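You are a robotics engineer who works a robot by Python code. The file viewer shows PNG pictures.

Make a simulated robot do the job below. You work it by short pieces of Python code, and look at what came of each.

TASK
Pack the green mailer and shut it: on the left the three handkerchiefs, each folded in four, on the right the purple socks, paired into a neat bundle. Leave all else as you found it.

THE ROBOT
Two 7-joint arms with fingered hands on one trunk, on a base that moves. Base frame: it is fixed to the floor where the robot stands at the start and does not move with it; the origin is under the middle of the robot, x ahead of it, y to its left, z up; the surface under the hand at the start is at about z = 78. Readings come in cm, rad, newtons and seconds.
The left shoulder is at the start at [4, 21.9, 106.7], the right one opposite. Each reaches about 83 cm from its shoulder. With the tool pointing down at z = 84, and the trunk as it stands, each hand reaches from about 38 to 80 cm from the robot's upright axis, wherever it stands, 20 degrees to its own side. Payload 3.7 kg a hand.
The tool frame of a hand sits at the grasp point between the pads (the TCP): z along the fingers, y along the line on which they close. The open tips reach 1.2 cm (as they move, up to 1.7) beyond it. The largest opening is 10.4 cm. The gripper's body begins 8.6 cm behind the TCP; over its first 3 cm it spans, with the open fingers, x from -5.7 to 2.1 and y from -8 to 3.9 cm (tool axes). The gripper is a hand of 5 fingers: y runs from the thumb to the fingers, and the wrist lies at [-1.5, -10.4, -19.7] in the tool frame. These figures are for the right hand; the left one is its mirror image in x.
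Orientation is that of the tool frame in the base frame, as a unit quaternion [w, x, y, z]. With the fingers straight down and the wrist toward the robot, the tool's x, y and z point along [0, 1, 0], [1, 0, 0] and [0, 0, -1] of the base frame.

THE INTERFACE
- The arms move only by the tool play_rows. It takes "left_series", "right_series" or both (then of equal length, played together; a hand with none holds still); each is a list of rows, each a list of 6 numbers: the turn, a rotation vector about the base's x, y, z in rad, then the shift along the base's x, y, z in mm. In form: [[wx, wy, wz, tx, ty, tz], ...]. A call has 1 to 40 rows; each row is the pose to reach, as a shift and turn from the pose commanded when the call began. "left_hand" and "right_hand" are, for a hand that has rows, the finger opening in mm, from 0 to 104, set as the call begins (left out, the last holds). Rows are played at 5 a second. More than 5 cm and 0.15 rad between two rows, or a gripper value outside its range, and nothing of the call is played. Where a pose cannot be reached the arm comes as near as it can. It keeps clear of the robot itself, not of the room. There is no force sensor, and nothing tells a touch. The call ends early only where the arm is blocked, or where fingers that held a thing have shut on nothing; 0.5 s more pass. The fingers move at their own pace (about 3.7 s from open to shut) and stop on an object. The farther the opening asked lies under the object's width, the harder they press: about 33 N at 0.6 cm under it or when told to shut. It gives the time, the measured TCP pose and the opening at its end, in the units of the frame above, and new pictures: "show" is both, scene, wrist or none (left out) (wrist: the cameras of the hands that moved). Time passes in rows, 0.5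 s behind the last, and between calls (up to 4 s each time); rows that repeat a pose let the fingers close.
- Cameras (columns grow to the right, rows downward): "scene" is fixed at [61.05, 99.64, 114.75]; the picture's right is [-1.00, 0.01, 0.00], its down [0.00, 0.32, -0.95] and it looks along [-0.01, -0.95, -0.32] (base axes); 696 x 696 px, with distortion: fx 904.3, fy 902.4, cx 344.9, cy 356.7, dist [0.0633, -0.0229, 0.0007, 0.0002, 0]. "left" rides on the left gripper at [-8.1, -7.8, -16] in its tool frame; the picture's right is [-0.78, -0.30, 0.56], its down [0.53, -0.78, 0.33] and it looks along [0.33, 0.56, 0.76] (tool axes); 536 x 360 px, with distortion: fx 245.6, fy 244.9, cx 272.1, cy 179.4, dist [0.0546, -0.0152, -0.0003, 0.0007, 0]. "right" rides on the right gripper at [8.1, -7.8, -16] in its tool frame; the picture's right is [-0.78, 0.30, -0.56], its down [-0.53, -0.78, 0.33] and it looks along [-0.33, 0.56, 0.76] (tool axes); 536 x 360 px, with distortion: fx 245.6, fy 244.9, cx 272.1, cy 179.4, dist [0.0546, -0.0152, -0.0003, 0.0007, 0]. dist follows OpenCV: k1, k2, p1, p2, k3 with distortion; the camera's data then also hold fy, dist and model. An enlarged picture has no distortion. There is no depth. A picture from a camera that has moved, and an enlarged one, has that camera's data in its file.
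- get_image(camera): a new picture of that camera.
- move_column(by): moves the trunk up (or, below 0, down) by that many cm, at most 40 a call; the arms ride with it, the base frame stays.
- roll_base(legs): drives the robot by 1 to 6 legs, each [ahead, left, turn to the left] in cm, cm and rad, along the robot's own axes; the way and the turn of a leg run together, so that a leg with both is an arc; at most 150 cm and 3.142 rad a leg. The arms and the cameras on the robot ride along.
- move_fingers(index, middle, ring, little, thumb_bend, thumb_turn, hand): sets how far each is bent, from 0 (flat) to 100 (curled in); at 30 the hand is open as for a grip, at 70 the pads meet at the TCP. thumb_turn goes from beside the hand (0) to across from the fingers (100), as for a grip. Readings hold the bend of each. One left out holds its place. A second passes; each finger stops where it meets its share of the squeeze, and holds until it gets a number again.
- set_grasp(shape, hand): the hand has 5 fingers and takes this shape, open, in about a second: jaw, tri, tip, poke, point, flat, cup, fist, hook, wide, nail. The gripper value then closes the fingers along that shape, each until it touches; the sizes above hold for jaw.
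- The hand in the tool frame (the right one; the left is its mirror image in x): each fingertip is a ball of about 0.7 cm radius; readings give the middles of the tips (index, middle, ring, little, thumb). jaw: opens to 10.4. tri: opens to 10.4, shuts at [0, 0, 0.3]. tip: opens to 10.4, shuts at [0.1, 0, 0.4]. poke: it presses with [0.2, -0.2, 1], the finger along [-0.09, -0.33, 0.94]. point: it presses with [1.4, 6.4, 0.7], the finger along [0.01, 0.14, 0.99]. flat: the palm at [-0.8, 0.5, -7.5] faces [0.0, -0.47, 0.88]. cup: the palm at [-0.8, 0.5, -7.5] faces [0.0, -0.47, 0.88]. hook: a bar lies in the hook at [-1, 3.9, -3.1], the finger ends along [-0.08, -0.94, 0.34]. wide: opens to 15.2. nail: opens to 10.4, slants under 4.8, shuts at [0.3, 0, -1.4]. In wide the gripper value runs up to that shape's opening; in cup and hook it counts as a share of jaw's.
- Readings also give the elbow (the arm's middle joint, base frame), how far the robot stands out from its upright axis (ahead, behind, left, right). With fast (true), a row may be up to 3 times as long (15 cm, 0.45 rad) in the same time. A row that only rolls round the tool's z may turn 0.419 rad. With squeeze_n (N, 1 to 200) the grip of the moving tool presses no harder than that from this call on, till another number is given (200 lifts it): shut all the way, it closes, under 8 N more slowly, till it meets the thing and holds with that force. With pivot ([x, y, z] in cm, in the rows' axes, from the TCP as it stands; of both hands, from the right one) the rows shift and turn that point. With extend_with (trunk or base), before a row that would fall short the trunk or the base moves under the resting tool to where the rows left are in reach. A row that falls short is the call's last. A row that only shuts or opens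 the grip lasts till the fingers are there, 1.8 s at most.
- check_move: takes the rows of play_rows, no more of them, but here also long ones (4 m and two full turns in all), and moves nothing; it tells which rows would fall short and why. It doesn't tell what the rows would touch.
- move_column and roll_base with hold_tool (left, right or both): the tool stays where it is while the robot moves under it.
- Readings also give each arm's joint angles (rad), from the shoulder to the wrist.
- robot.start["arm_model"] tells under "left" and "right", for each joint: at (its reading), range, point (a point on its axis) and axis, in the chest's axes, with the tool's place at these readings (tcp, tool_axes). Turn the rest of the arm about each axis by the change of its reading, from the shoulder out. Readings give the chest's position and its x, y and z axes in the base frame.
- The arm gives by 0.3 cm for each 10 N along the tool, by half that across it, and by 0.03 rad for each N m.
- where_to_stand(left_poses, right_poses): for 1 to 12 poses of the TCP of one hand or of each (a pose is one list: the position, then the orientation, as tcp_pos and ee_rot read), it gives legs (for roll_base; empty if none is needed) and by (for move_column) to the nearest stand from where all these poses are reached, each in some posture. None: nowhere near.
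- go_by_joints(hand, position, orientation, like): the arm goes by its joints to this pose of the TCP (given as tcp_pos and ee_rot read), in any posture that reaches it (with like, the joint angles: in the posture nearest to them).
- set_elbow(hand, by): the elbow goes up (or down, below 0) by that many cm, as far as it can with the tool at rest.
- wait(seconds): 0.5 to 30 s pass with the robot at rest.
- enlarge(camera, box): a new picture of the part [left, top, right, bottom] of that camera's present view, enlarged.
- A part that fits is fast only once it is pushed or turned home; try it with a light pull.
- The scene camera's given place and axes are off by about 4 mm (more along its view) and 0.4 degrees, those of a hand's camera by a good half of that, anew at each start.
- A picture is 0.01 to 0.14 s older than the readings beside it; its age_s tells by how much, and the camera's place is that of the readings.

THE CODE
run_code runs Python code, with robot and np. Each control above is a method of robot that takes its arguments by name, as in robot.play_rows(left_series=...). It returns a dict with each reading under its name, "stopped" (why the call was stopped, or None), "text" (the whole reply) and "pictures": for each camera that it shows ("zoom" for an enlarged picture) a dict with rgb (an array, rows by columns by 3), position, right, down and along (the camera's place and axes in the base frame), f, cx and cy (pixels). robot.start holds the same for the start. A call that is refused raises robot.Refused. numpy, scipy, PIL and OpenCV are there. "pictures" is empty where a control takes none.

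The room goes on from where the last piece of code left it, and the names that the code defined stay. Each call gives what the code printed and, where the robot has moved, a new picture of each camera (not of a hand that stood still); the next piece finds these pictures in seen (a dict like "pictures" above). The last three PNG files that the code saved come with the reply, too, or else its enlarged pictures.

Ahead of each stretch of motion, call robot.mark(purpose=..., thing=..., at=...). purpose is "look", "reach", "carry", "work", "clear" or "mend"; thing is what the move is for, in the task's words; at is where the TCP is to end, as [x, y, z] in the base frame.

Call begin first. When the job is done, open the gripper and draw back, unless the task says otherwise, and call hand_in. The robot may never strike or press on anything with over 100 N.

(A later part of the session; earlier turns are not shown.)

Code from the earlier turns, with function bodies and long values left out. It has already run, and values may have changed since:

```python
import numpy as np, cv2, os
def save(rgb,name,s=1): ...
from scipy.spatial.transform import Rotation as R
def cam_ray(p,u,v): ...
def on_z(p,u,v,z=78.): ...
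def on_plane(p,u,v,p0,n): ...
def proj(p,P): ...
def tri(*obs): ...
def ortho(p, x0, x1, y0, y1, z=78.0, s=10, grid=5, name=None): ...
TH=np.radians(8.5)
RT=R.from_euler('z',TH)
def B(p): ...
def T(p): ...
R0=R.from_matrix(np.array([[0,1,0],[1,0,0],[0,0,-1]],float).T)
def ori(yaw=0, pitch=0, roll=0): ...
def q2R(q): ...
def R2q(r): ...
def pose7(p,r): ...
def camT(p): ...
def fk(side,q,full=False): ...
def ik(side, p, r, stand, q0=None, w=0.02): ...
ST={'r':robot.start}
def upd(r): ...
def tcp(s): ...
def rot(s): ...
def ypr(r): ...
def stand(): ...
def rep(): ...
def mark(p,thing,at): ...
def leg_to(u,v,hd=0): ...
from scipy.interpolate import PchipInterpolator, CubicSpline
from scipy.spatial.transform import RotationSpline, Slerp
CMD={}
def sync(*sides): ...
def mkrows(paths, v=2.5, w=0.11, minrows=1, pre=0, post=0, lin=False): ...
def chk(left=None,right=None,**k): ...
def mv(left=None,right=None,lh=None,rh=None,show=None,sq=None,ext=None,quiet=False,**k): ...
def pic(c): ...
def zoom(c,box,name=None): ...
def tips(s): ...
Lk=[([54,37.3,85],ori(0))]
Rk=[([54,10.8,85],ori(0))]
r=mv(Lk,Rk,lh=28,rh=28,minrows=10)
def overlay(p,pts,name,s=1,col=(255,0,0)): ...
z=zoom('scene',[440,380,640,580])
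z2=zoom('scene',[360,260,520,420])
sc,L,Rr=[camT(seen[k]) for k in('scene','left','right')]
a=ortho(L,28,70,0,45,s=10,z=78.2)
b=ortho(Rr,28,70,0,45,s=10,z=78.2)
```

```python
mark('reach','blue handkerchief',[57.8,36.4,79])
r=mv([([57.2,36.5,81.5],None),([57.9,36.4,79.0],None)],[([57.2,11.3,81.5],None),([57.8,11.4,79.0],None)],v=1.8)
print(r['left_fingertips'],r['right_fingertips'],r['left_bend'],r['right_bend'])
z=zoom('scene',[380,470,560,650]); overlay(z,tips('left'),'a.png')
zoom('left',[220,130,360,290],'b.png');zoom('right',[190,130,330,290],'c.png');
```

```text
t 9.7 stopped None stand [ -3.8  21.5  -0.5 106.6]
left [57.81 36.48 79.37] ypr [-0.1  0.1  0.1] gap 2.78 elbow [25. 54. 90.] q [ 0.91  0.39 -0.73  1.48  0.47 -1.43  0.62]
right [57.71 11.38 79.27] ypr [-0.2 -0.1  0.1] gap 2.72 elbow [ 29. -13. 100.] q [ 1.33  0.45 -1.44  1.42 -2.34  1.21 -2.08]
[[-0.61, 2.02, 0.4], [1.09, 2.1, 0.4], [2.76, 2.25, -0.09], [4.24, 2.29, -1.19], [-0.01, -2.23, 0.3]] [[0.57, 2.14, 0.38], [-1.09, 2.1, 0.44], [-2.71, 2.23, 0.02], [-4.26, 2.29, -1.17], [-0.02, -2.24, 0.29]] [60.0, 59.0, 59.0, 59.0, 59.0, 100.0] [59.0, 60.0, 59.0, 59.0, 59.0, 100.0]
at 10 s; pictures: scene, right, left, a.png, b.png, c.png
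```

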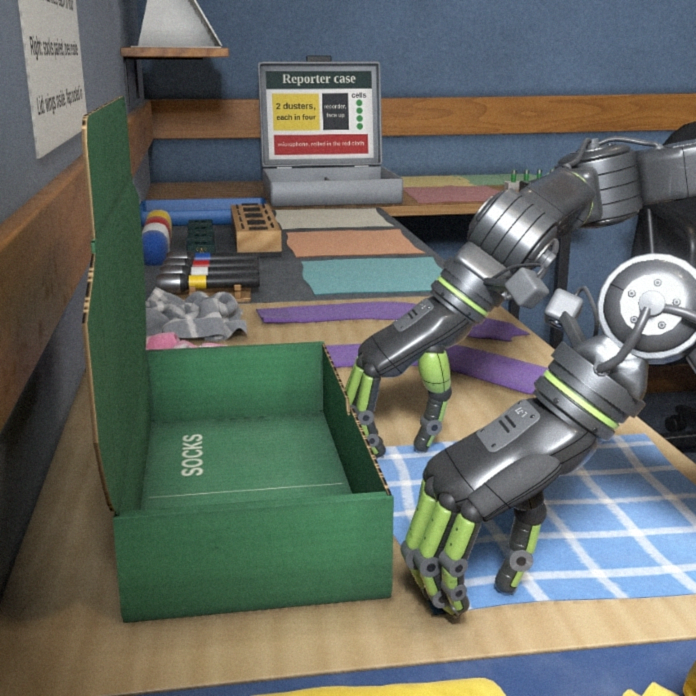

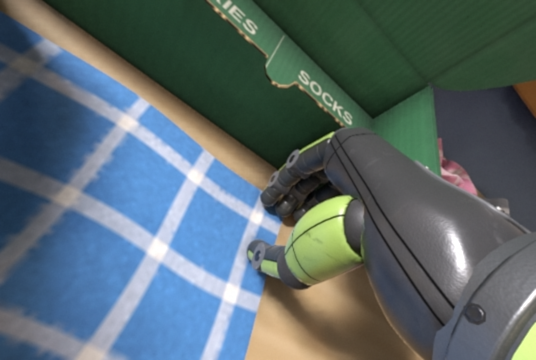

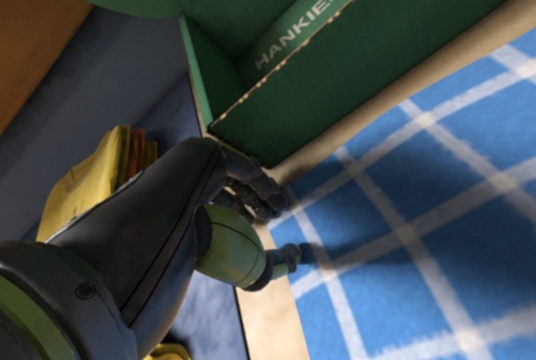

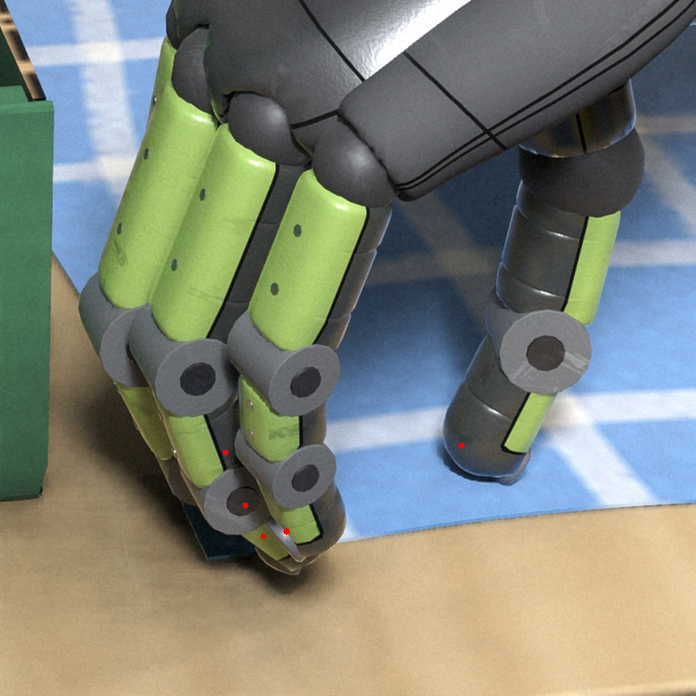

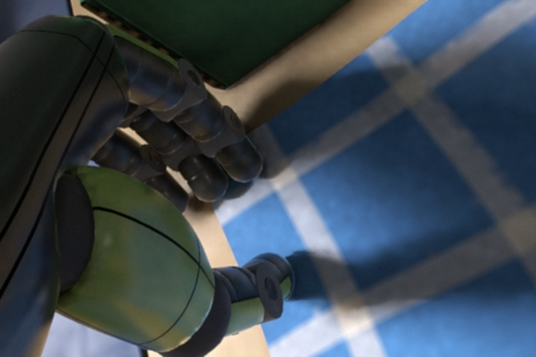

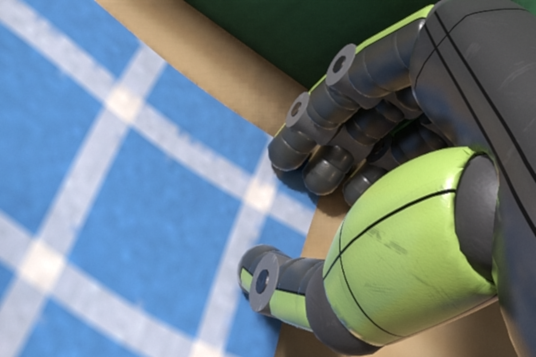

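```python
mark('reach','blue handkerchief',[57.8,36.4,78.9])
r=mv([([57.9,36.4,78.85],None)],[([57.8,11.4,78.85],None)],lh=0,rh=0,post=5)
print(r['left_fingertips'],r['right_fingertips'],r['left_bend'],r['right_bend']); print(r['text'][:200])
z=zoom('scene',[380,470,560,650],'a.png')
zoom('left',[220,130,360,290],'b.png');zoom('right',[190,130,330,290],'c.png');
```

```text
!! left off by [-0.01 -0.06  0.6 ] 0.007
t 11.4 stopped None stand [ -3.8  21.5  -0.5 106.6]
left [57.89 36.34 79.45] ypr [-0.2  0.3  0.1] gap 0.0 elbow [25. 54. 90.] q [ 0.91  0.39 -0.73  1.47  0.47 -1.43  0.62]
right [57.74 11.49 79.3 ] ypr [-0.1  0.   0.3] gap 0.0 elbow [ 29. -13. 100.] q [ 1.33  0.45 -1.44  1.42 -2.34  1.2  -2.08]
[[-0.54, 0.38, 0.35], [1.19, 0.06, 0.4], [2.77, -0.01, 0.12], [4.27, 0.12, -1.24], [0.02, -0.77, 0.4]] [[0.76, 0.18, 0.44], [-1.02, 0.23, 0.34], [-2.86, -0.06, 0.01], [-4.3, 0.28, -1.21], [0.06, -0.63, 0.35]] [70.0, 71.0, 72.0, 72.0, 70.0, 100.0] [70.0, 71.0, 72.0, 72.0, 70.0, 100.0]
t: 11.4
left_tcp_pos: [51.88, 44.5, 79.45]
left_ee_rot: [0.001, 0.654, 0.756, 0.003]
left_finger_gap: 0.0
left_shape: jaw
left_bend: [70.0, 71.0, 72.0, 72.0, 70.0, 100.0]
left_fingertips: [[-0.54, 0.3
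at 12 s; pictures: scene, right, left, a.png, b.png, c.png
```

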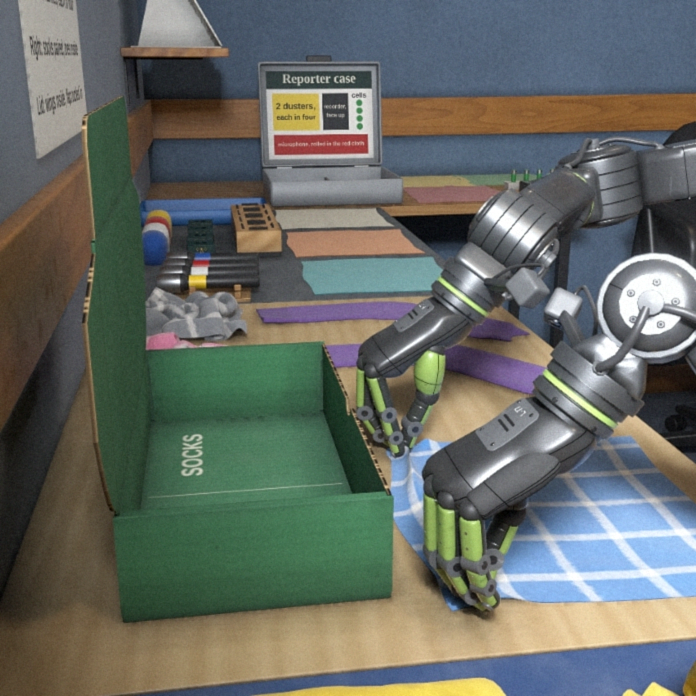

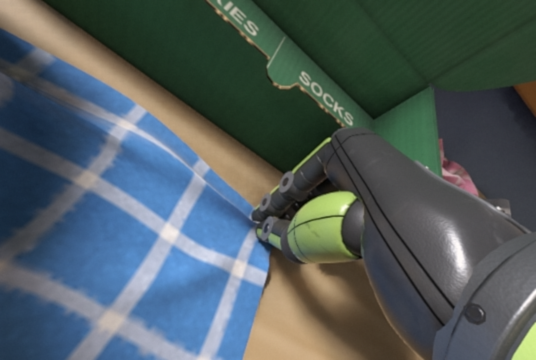

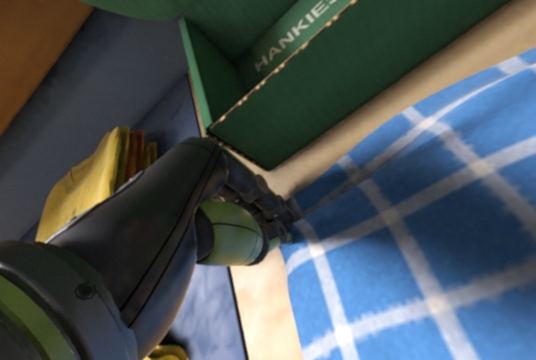

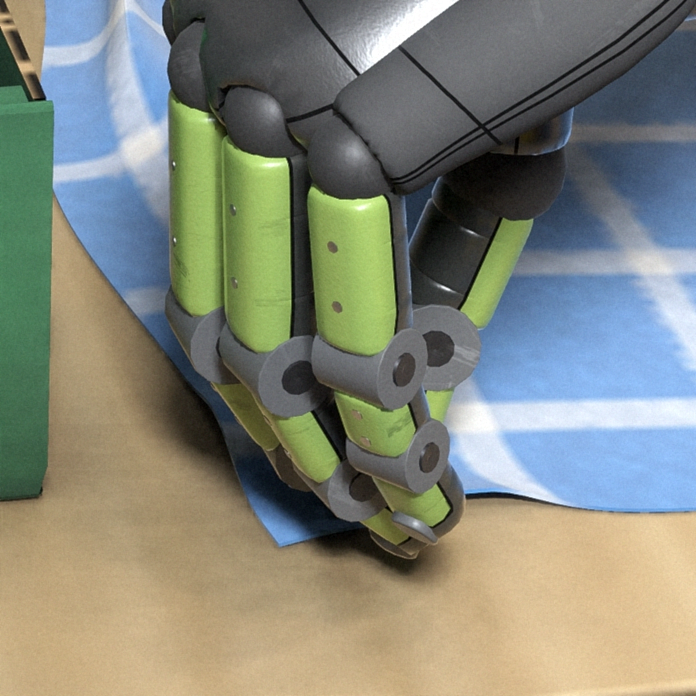

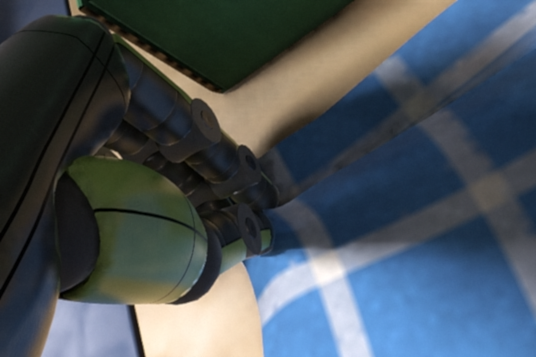

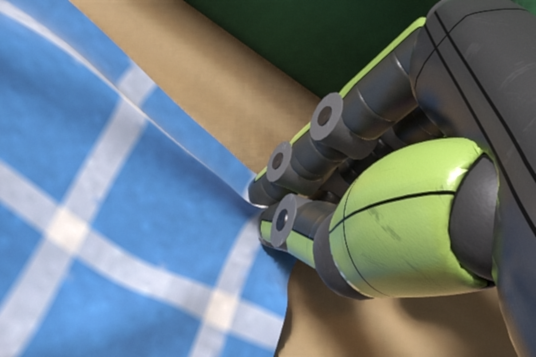

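```python
mark('work','blue handkerchief',[46,36.4,88])
r=mv([([56,36.4,82.5],None),([51,36.4,87],None),([45.5,36.4,88],None)],[([56,11.4,82.5],None),([51,11.4,87],None),([45.5,11.4,88],None)],v=2.0)
z=zoom('scene',[400,300,696,620],'a.png')
sc=pic('scene');L=pic('left');Rr=pic('right')
a=ortho(L,24,66,0,45,s=10,z=78.2);b=ortho(Rr,24,66,0,45,s=10,z=78.2);save(np.hstack([a,b]),'c.png')
```

```text
t 14.2 stopped None stand [ -3.8  21.5  -0.5 106.7]
left [45.3  36.3  88.08] ypr [-0.2 -0.  -0.2] gap 0.0 elbow [23. 58. 90.] q [ 0.88  0.52 -0.65  2.06  0.58 -1.87  0.82]
right [45.38 11.51 88.13] ypr [0.  0.  0.2] gap 0.0 elbow [ 27. -18. 104.] q [ 1.44  0.64 -1.38  2.   -2.24  1.56 -1.83]
at 15 s; pictures: scene, right, left, a.png, c.png
```

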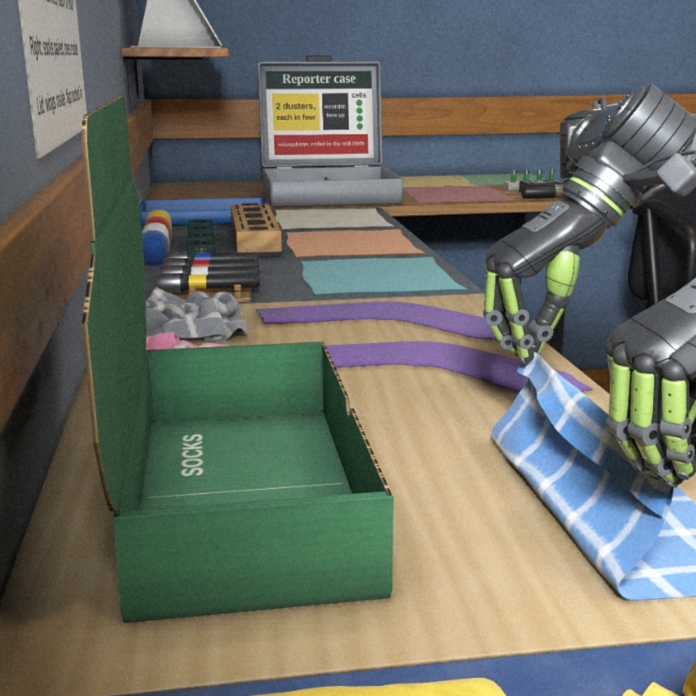

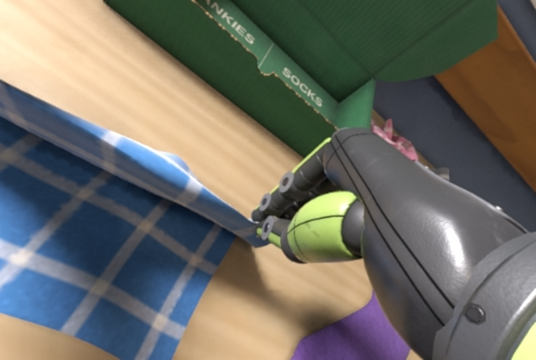

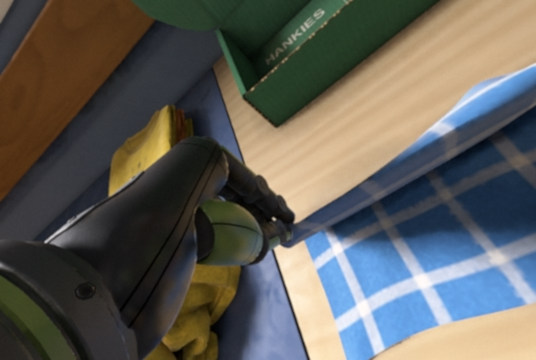

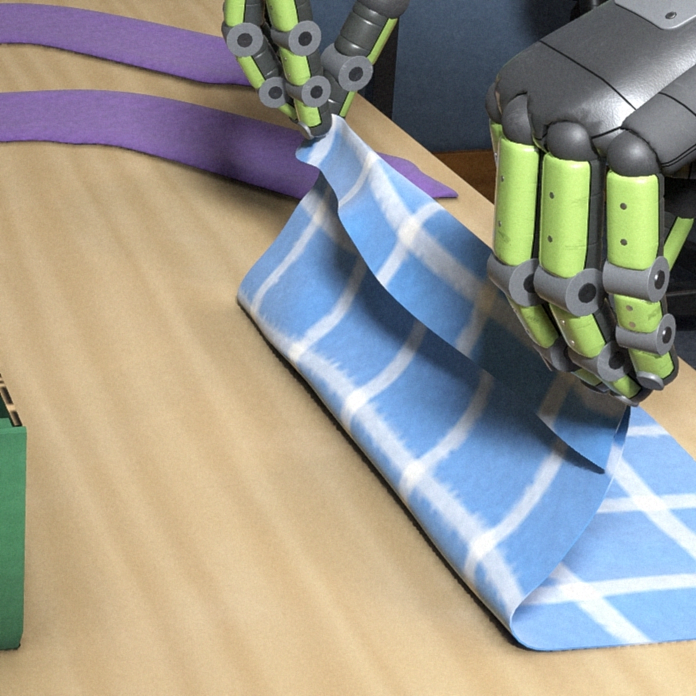

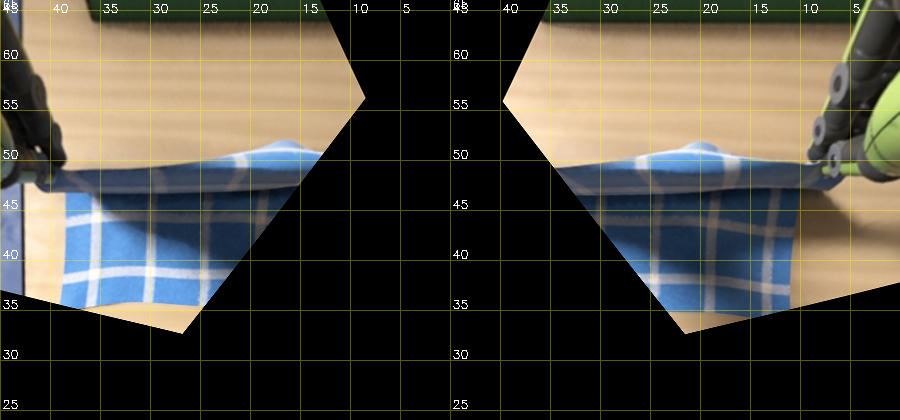

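```python
Lk=[([41.5,36.8,85],None),([38.6,37.1,80.6],None)];Rk=[([40.5,12,85],None),([36.7,12.4,80.6],None)]
chk(Lk,Rk)
mark('work','blue handkerchief',[38.6,37.1,80.6])
r=mv(Lk,Rk,v=2.0,quiet=True)
mark('clear','blue handkerchief',[38.6,37.1,88])
r=mv([([38.2,37.1,81.5],None),([39,37.1,88],None)],[([36.3,12.4,81.5],None),([38,12.4,88],None)],lh=30,rh=30,pre=2,v=1.8)
z=zoom('scene',[460,380,696,620],'a.png')
sc=pic('scene');L=pic('left');Rr=pic('right')
a=ortho(L,24,66,0,45,s=10,z=78.4);b=ortho(Rr,24,66,0,45,s=10,z=78.4);save(np.hstack([a,b]),'c.png')
```

```text
6 rows: every row is in reach
left fingertips at the last pose, as now bent (base frame): [[33.2, 41.8, 80.2], [32.5, 43.4, 80.3], [32.2, 45.2, 80.6], [32.0, 46.7, 81.9], [32.2, 42.4, 80.4]]
right fingertips at the last pose, as now bent (base frame): [[34.5, 18.5, 80.3], [34.7, 16.6, 80.3], [34.8, 15.0, 80.7], [35.2, 13.5, 81.9], [34.0, 17.6, 80.4]]
t 19.0 stopped None stand [ -3.8  21.5  -0.5 106.7]
left [38.84 37.17 88.09] ypr [ 0.  -0.2  0. ] gap 3.24 elbow [21. 63. 93.] q [ 0.94  0.72 -0.79  2.31  0.74 -1.88  1.08]
right [37.88 12.36 88.16] ypr [ 0.1 -0.1 -0.1] gap 3.06 elbow [ 26. -18. 103.] q [ 1.41  0.64 -1.35  2.26 -2.25  1.73 -1.65]
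at 19 s; pictures: scene, right, left, a.png, c.png
```

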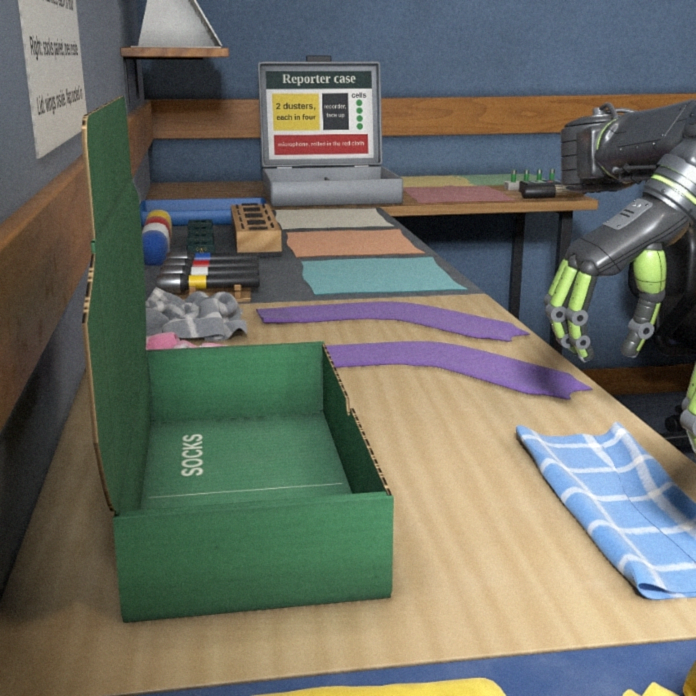

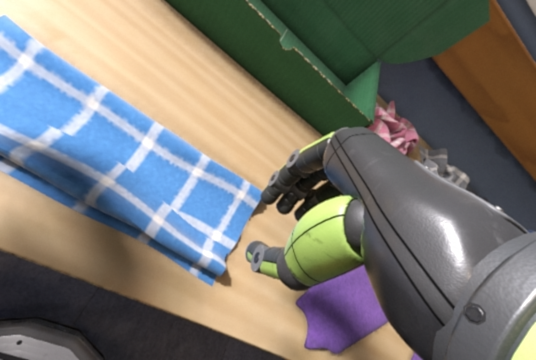

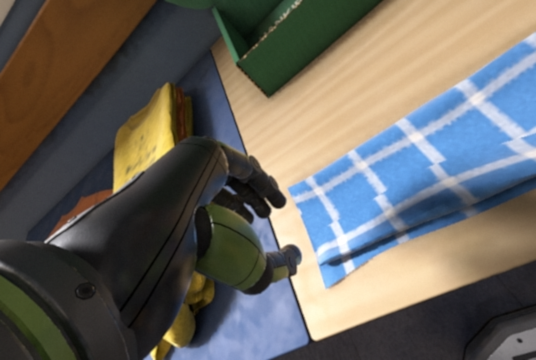

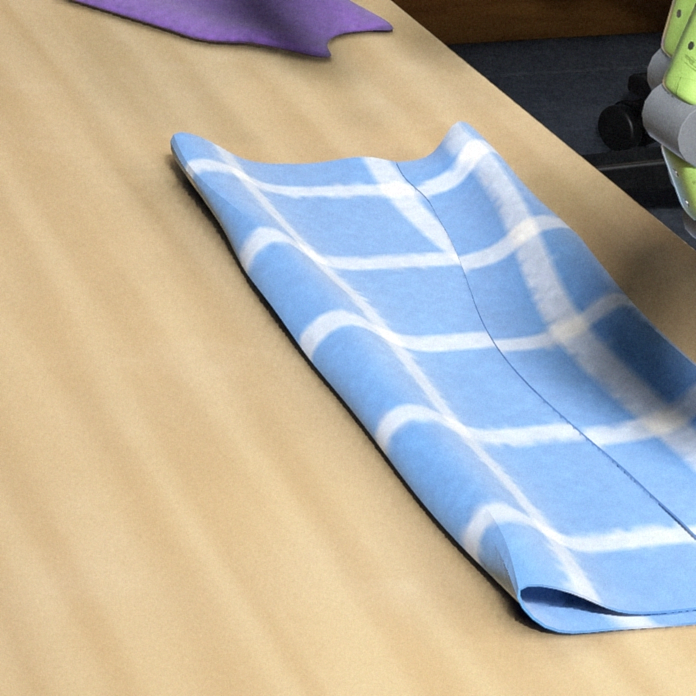

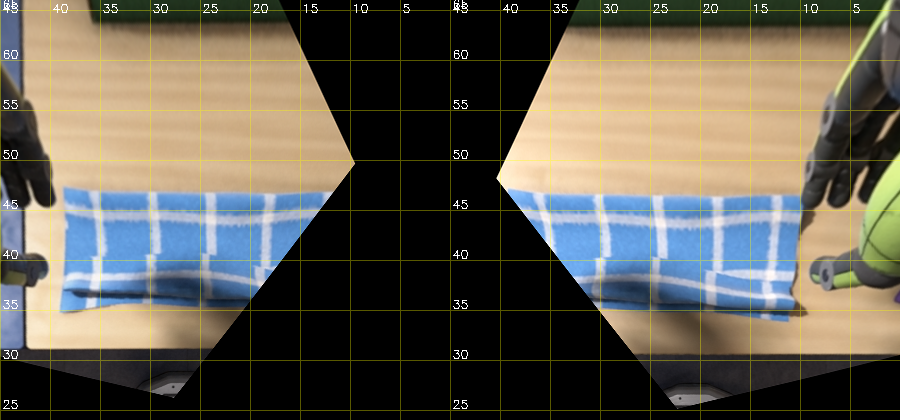

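```python
zl=zoom('left',[270,160,420,300],'a.png');zr=zoom('right',[130,160,280,300],'b.png')
a=ortho(zl,31,49,28,42,s=35,z=78.5,grid=1);b=ortho(zr,31,49,7,21,s=35,z=78.5,grid=1);save(np.hstack([a,b]),'c.png')
```

```text
at 19 s; pictures: a.png, b.png, c.png
```

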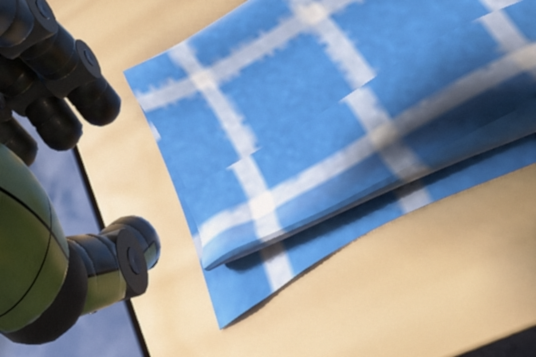

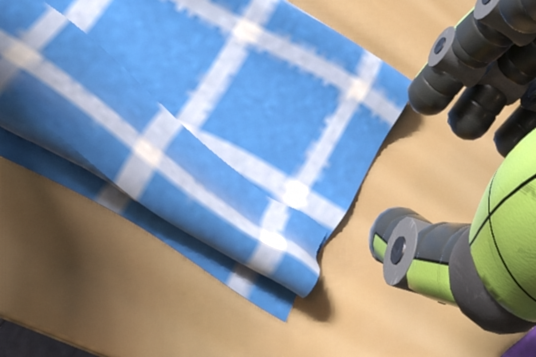

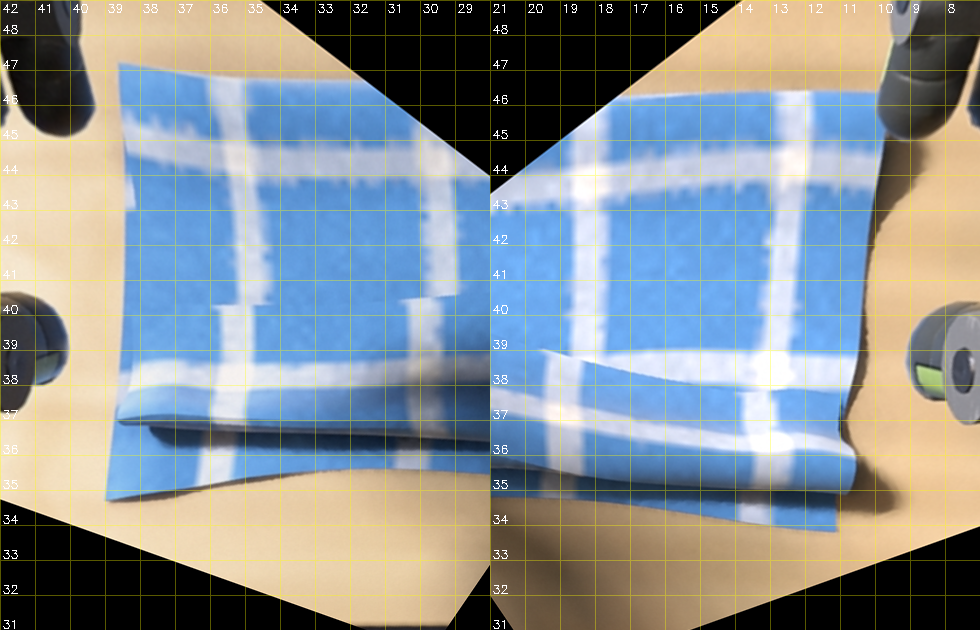

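```python
mark('mend','blue handkerchief',[37.1,37.2,79.6])
r=mv([([37.1,37.2,79.62],None)],[([35.8,12.7,79.52],None)],v=2.2)
r=mv([(None,None)],[(None,None)],lh=0,rh=0,post=4)
zl=zoom('left',[220,150,370,290],'a.png');zr=zoom('right',[170,150,320,290],'b.png');zoom('scene',[496,380,696,620],'c.png');
```

```text
t 20.6 stopped None stand [ -3.8  21.5  -0.5 106.6]
left [36.97 37.33 79.71] ypr [-0.1 -0.1  0.1] gap 3.24 elbow [17. 65. 91.] q [ 0.77  0.82 -0.96  2.34  0.54 -1.67  1.16]
right [35.58 12.67 79.61] ypr [ 0.1 -0.1 -0.1] gap 3.06 elbow [ 25. -18.  98.] q [ 1.24  0.64 -1.52  2.3  -2.51  1.66 -1.55]
t 23.5 stopped None stand [ -3.8  21.5  -0.5 106.6]
left [36.99 37.13 79.79] ypr [-0.2 -0.  -0.2] gap 0.0 elbow [17. 65. 91.] q [ 0.77  0.82 -0.96  2.34  0.54 -1.67  1.16]
right [35.67 12.87 79.63] ypr [ 0.1 -0.1  0.1] gap 0.0 elbow [ 25. -18.  98.] q [ 1.25  0.64 -1.52  2.3  -2.51  1.66 -1.55]
at 24 s; pictures: scene, right, left, a.png, b.png, c.png
```

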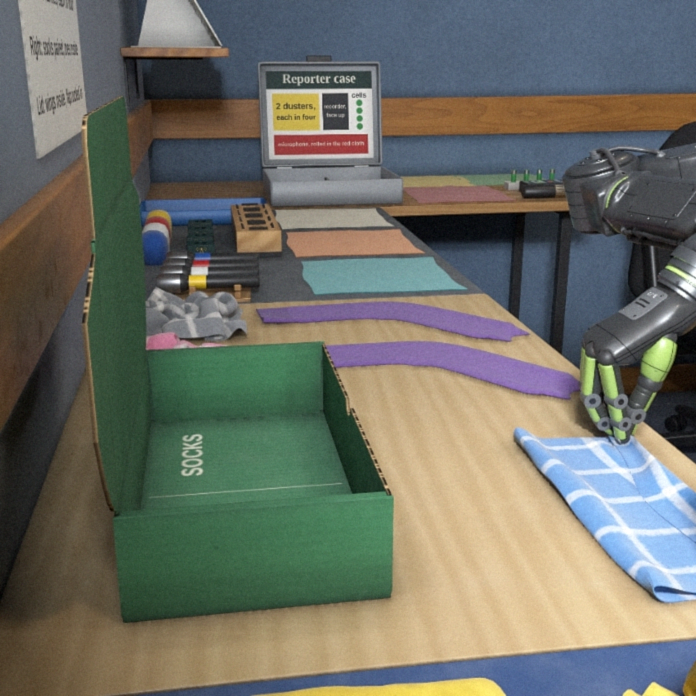

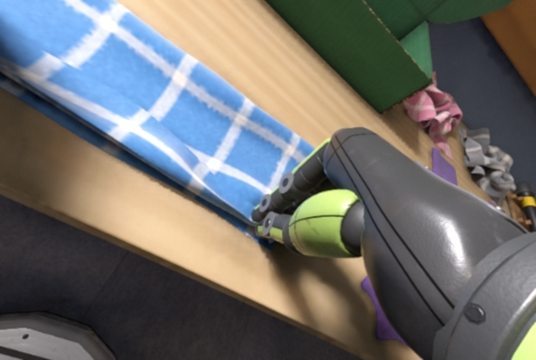

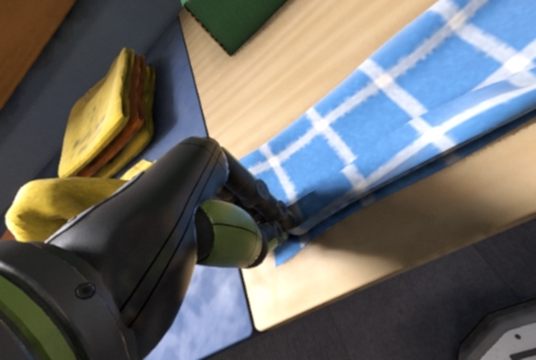

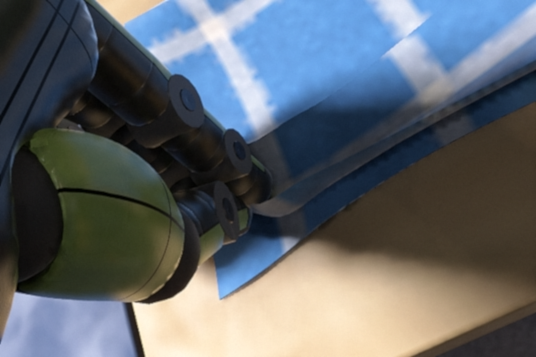

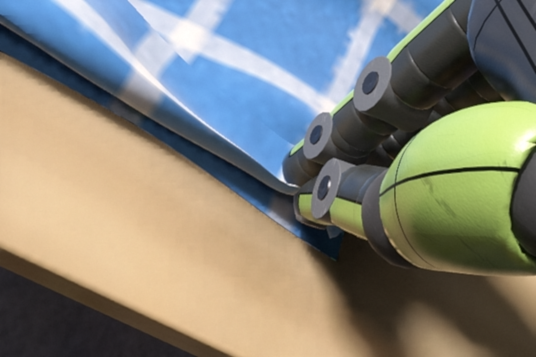

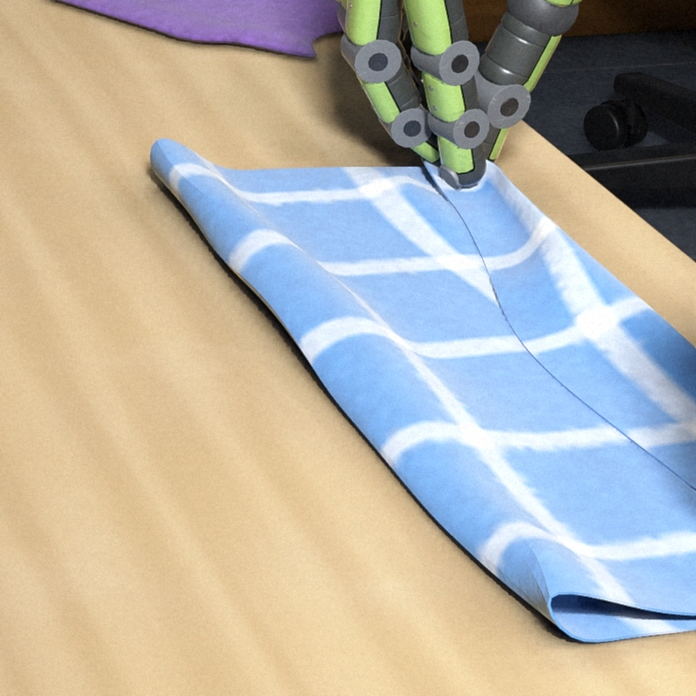

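```python
Lk=[([42,37.2,85],None),([49,37.2,95],ori(0,8)),([55,37.2,105.5],ori(0,15))];Rk=[([41,12.5,85],None),([48.5,12.3,95],ori(0,8)),([55,12.3,105.5],ori(0,15))]
chk(Lk,Rk)
mark('mend','blue handkerchief',[55,37.2,105.5])
r=mv(Lk,Rk,v=2.8,post=1)
```

```text
14 rows: every row is in reach
left fingertips at the last pose, as now bent (base frame): [[49.1, 44.3, 105.2], [49.1, 46.1, 105.1], [48.3, 47.7, 105.6], [47.9, 49.2, 106.8], [48.5, 45.2, 105.3]]
right fingertips at the last pose, as now bent (base frame): [[52.8, 21.1, 105.3], [53.1, 19.3, 105.2], [52.9, 17.6, 105.6], [52.9, 16.0, 106.8], [52.3, 20.2, 105.2]]
t 26.7 stopped None stand [ -3.8  21.5  -0.5 106.7]
left [ 54.81  37.02 105.53] ypr [-0.1 14.8 -0.4] gap 0.0 elbow [ 28.  58. 104.] q [ 1.4   0.55 -0.81  1.75  0.73 -1.7   0.79]
right [ 54.9   12.59 105.58] ypr [ 0.  14.8  0.4] gap 0.0 elbow [ 28. -14. 112.] q [ 1.72  0.5  -1.26  1.68 -2.22  1.53 -2.05]
at 27 s; pictures: scene, right, left
```

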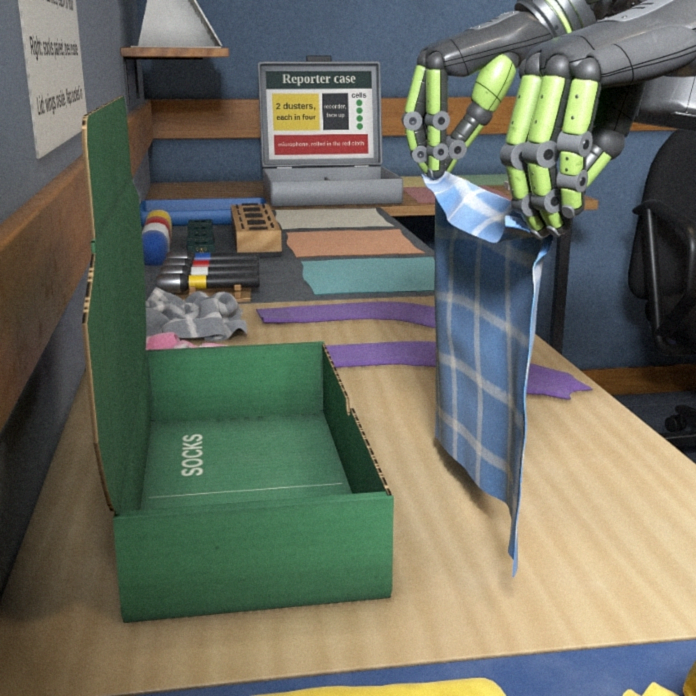

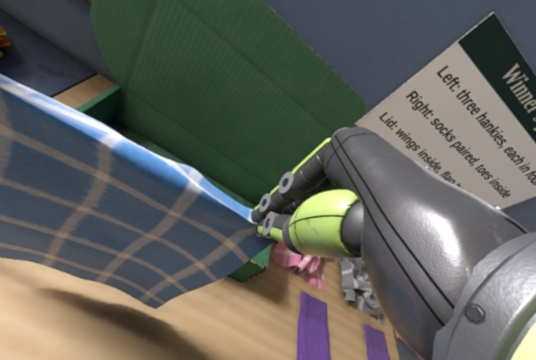

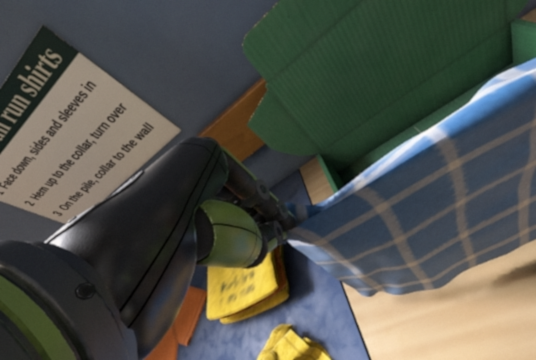

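```python
sc,L,Rr=[camT(seen[k]) for k in('scene','left','right')]
LID1=(sc,L,Rr)
print(on_plane(sc,514,576,[0,38.6,0],[0,1,0]),on_plane(sc,436,441,[0,10.8,0],[0,1,0]))
print(tri((sc,514,576),(L,358,294)),tri((sc,436,441),(Rr,155,308)))
zoom('left',[200,0,536,220],'a.png');zoom('right',[60,0,400,220],'b.png');zoom('right',[340,0,536,220],'c.png');
```

```text
[55.36877993 38.6        81.10416928] [53.43769487 10.8        78.67761176]
(array([56.19, 39.84, 82.08]), [0.33, 0.33]) (array([54.19, 12.5 , 79.6 ]), [0.29, 0.29])
at 29 s; pictures: a.png, b.png, c.png
```

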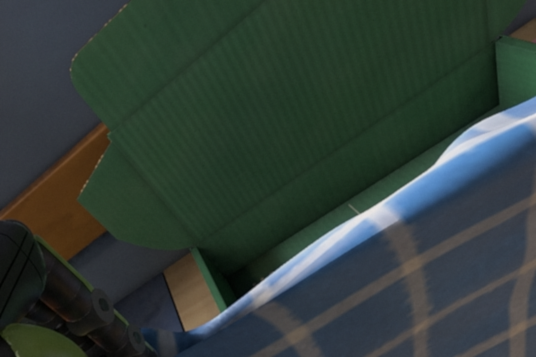

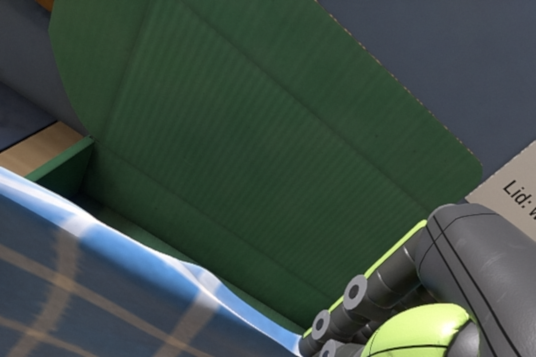

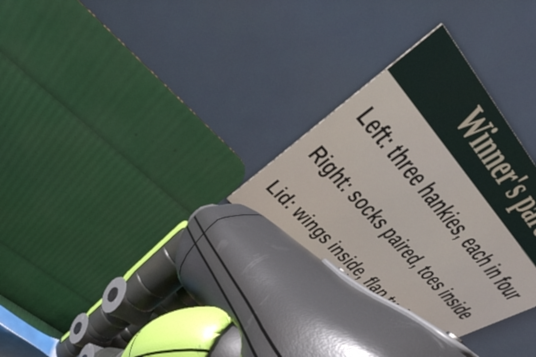

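```python
mark('mend','blue handkerchief',[43,37,88.5])
Lk=[([56.5,37,102.6],None),([50,37,96.3],ori(0,8)),([42.5,37,88.6],ori(0,0))];Rk=[([56.5,12.2,104.8],None),([50,12.2,98.5],ori(0,8)),([42.5,12.2,90.8],ori(0,0))]
r=mv(Lk,Rk,v=2.0)
z=zoom('scene',[400,300,696,620],'a.png')
sc=pic('scene');L=pic('left');Rr=pic('right')
a=ortho(L,28,66,0,45,s=10,z=78.3);b=ortho(Rr,28,66,0,45,s=10,z=78.3);c=ortho(sc,28,66,0,45,s=10,z=78.2);save(np.hstack([a,b,c]),'c.png')
```

```text
t 32.4 stopped None stand [ -3.8  21.5  -0.5 106.7]
left [42.37 36.83 88.79] ypr [ 0.   0.1 -0.2] gap 0.0 elbow [23. 63. 95.] q [ 1.03  0.71 -0.86  2.18  0.76 -1.8   1.05]
right [42.33 12.47 90.93] ypr [0.3 0.1 0.2] gap 0.0 elbow [ 27. -18. 105.] q [ 1.48  0.62 -1.33  2.1  -2.18  1.66 -1.77]
at 33 s; pictures: scene, right, left, a.png, c.png
```

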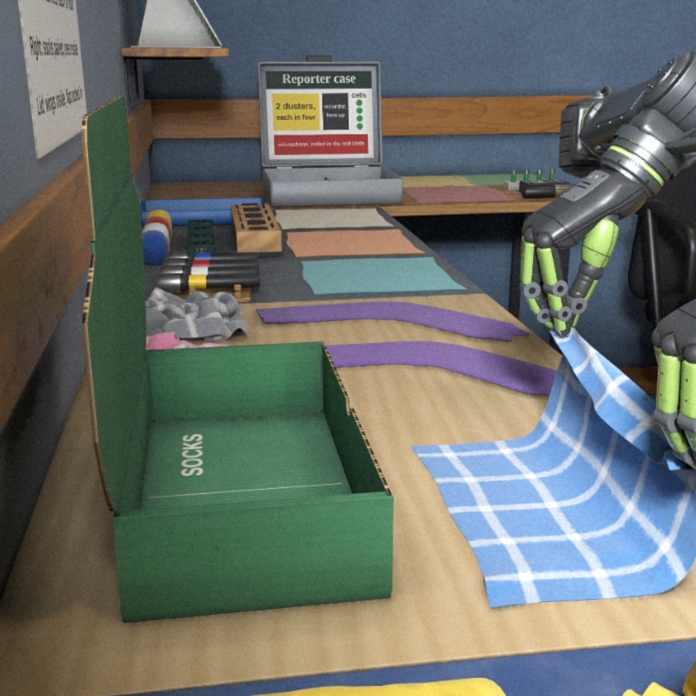

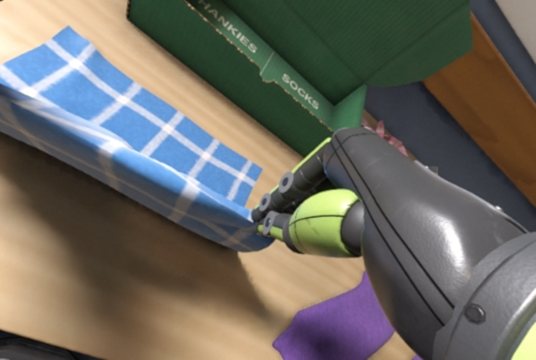

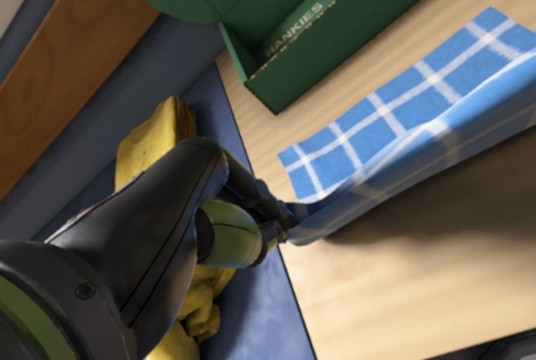

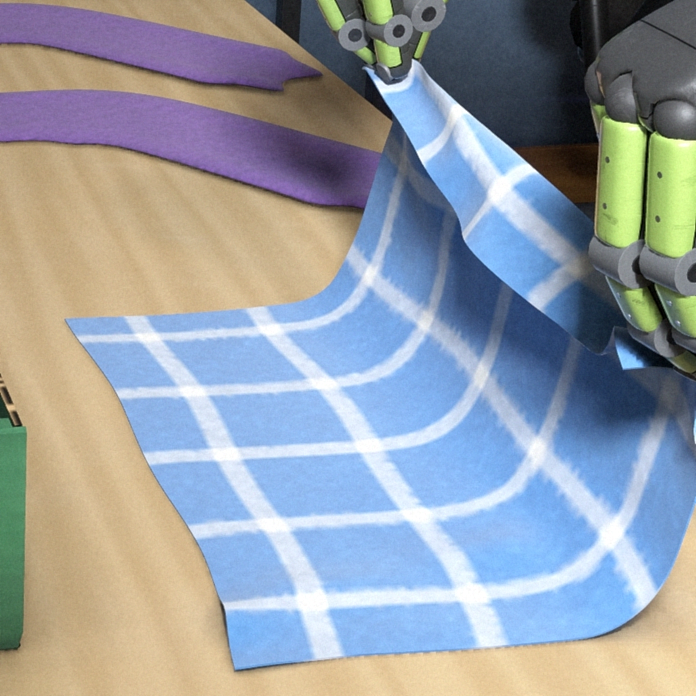

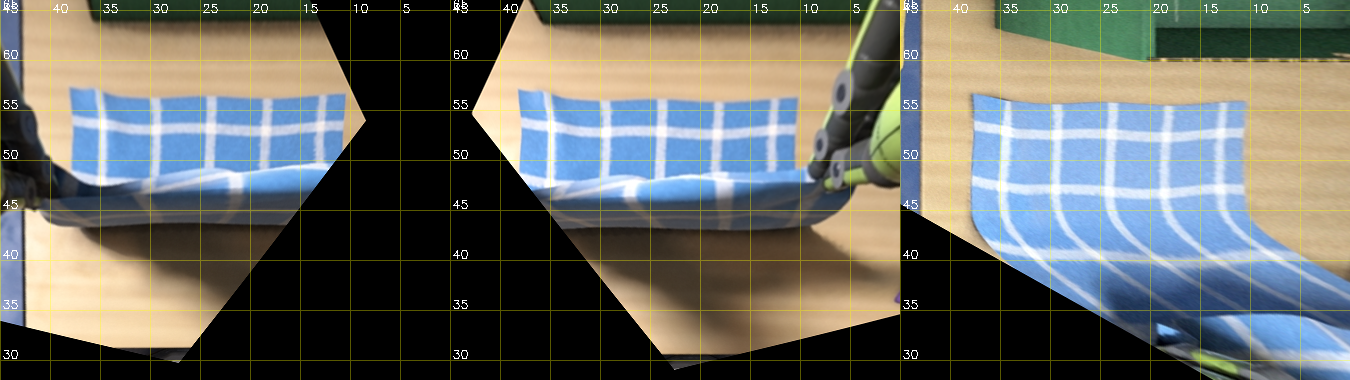

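```python
mark('work','blue handkerchief',[52.4,36.8,80.4])
Lk=[([48,36.8,87],ori(0,12)),([53,36.6,83.5],ori(0,25)),([52.4,36.6,80.4],ori(0,15))];Rk=[([48.5,11.9,88.5],ori(0,12)),([54,11.9,83.5],ori(0,25)),([53.4,11.9,80.4],ori(0,15))]
r=mv(Lk,Rk,v=2.0,quiet=True)
z=zoom('scene',[400,340,696,636],'a.png')
mark('clear','blue handkerchief',[51,36.6,88])
r=mv([([52.4,36.6,81.5],None),([51,36.6,88],ori(0,5))],[([53.4,11.9,81.5],None),([51,11.9,88],ori(0,5))],lh=25,rh=25,pre=1,v=2.0)
z=zoom('scene',[400,340,696,636],'b.png')
def tops(u0=28,u1=66,v0=0,v1=45,z=78.4,s=10,name='c.png',cams=('left','right','scene'),grid=5):
    ps=[pic(c) for c in cams]; save(np.hstack([ortho(p,u0,u1,v0,v1,s=s,z=z,grid=grid) for p in ps]),name); return ps
tops();
```

```text
t 37.6 stopped None stand [ -3.8  21.5  -0.5 106.6]
left [50.86 36.68 88.12] ypr [-0.1  5.2 -0.1] gap 2.7 elbow [24. 61. 95.] q [ 1.06  0.64 -0.9   1.91  0.64 -1.6   0.92]
right [50.87 11.86 88.06] ypr [-0.1  5.2 -0.1] gap 2.72 elbow [ 27. -17. 106.] q [ 1.55  0.59 -1.54  1.85 -2.29  1.38 -1.82]
at 38 s; pictures: scene, right, left, a.png, b.png, c.png
```

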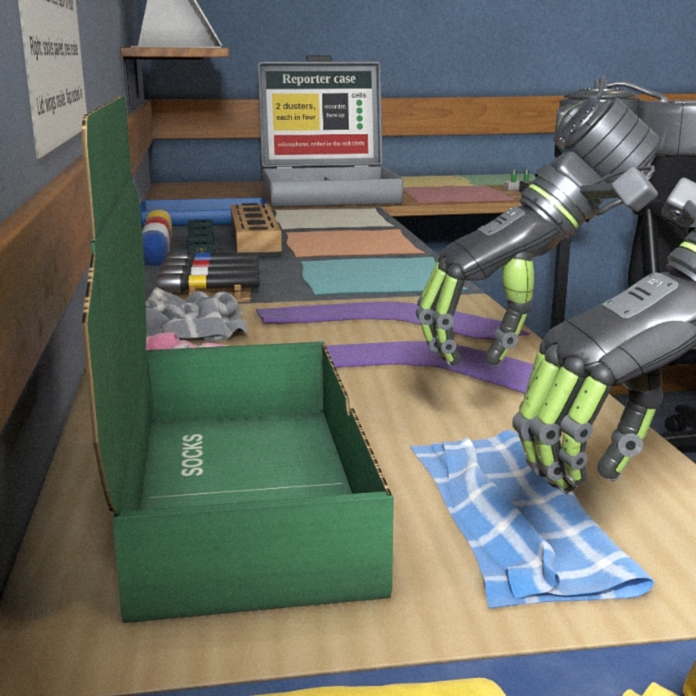

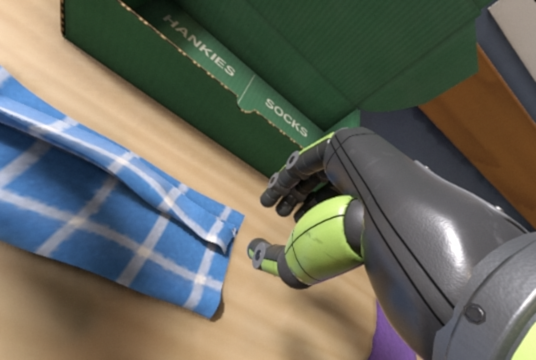

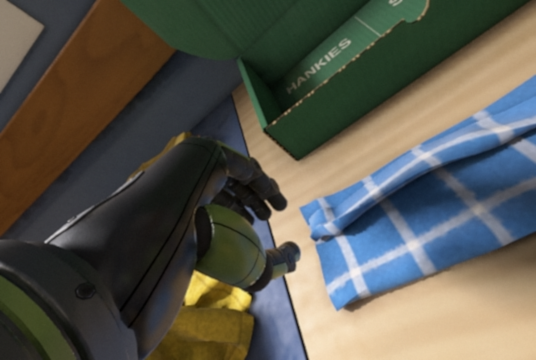

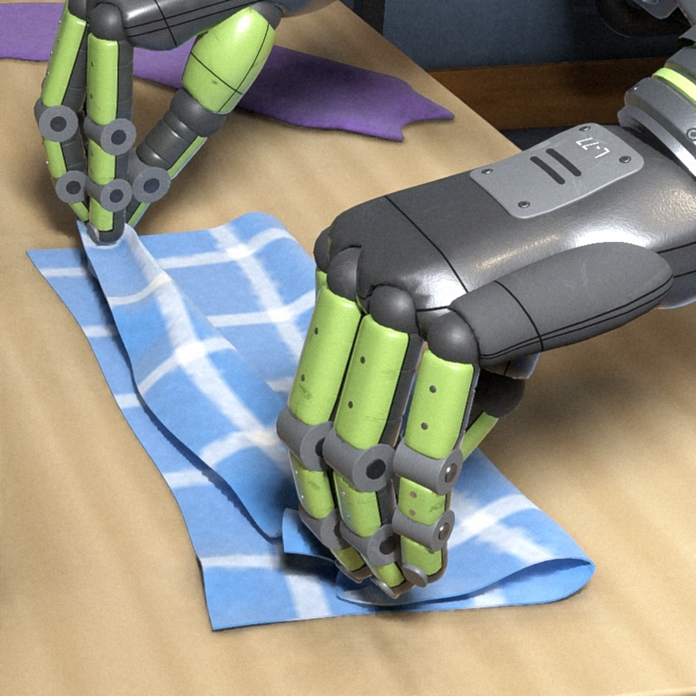

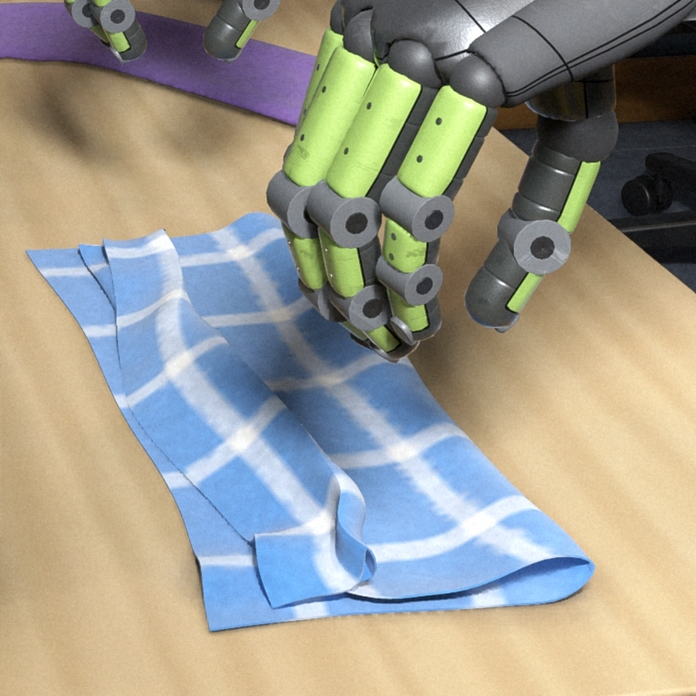

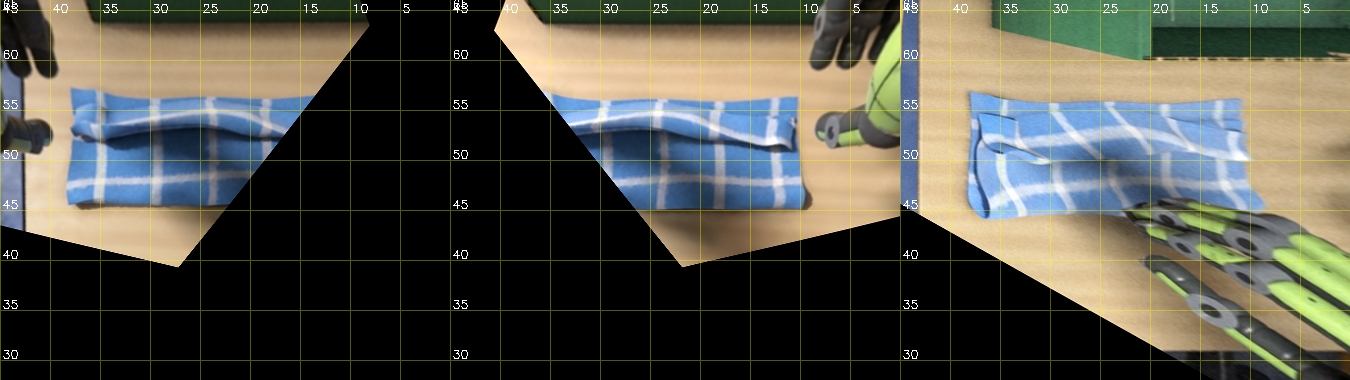

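```python
zl=zoom('left',[280,170,420,320],'a.png');zr=zoom('right',[130,170,280,330])
zs=zoom('scene',[470,510,670,620]);zs2=zoom('scene',[400,410,560,498])
save(np.vstack([zs['rgb'],zs2['rgb']]),'b.png')
a=ortho(zl,43,59,26,40,s=35,z=79,grid=1);b=ortho(zr,43,59,8,22,s=35,z=79,grid=1);save(np.hstack([a,b]),'c.png')
```

```text
at 38 s; pictures: a.png, b.png, c.png
```

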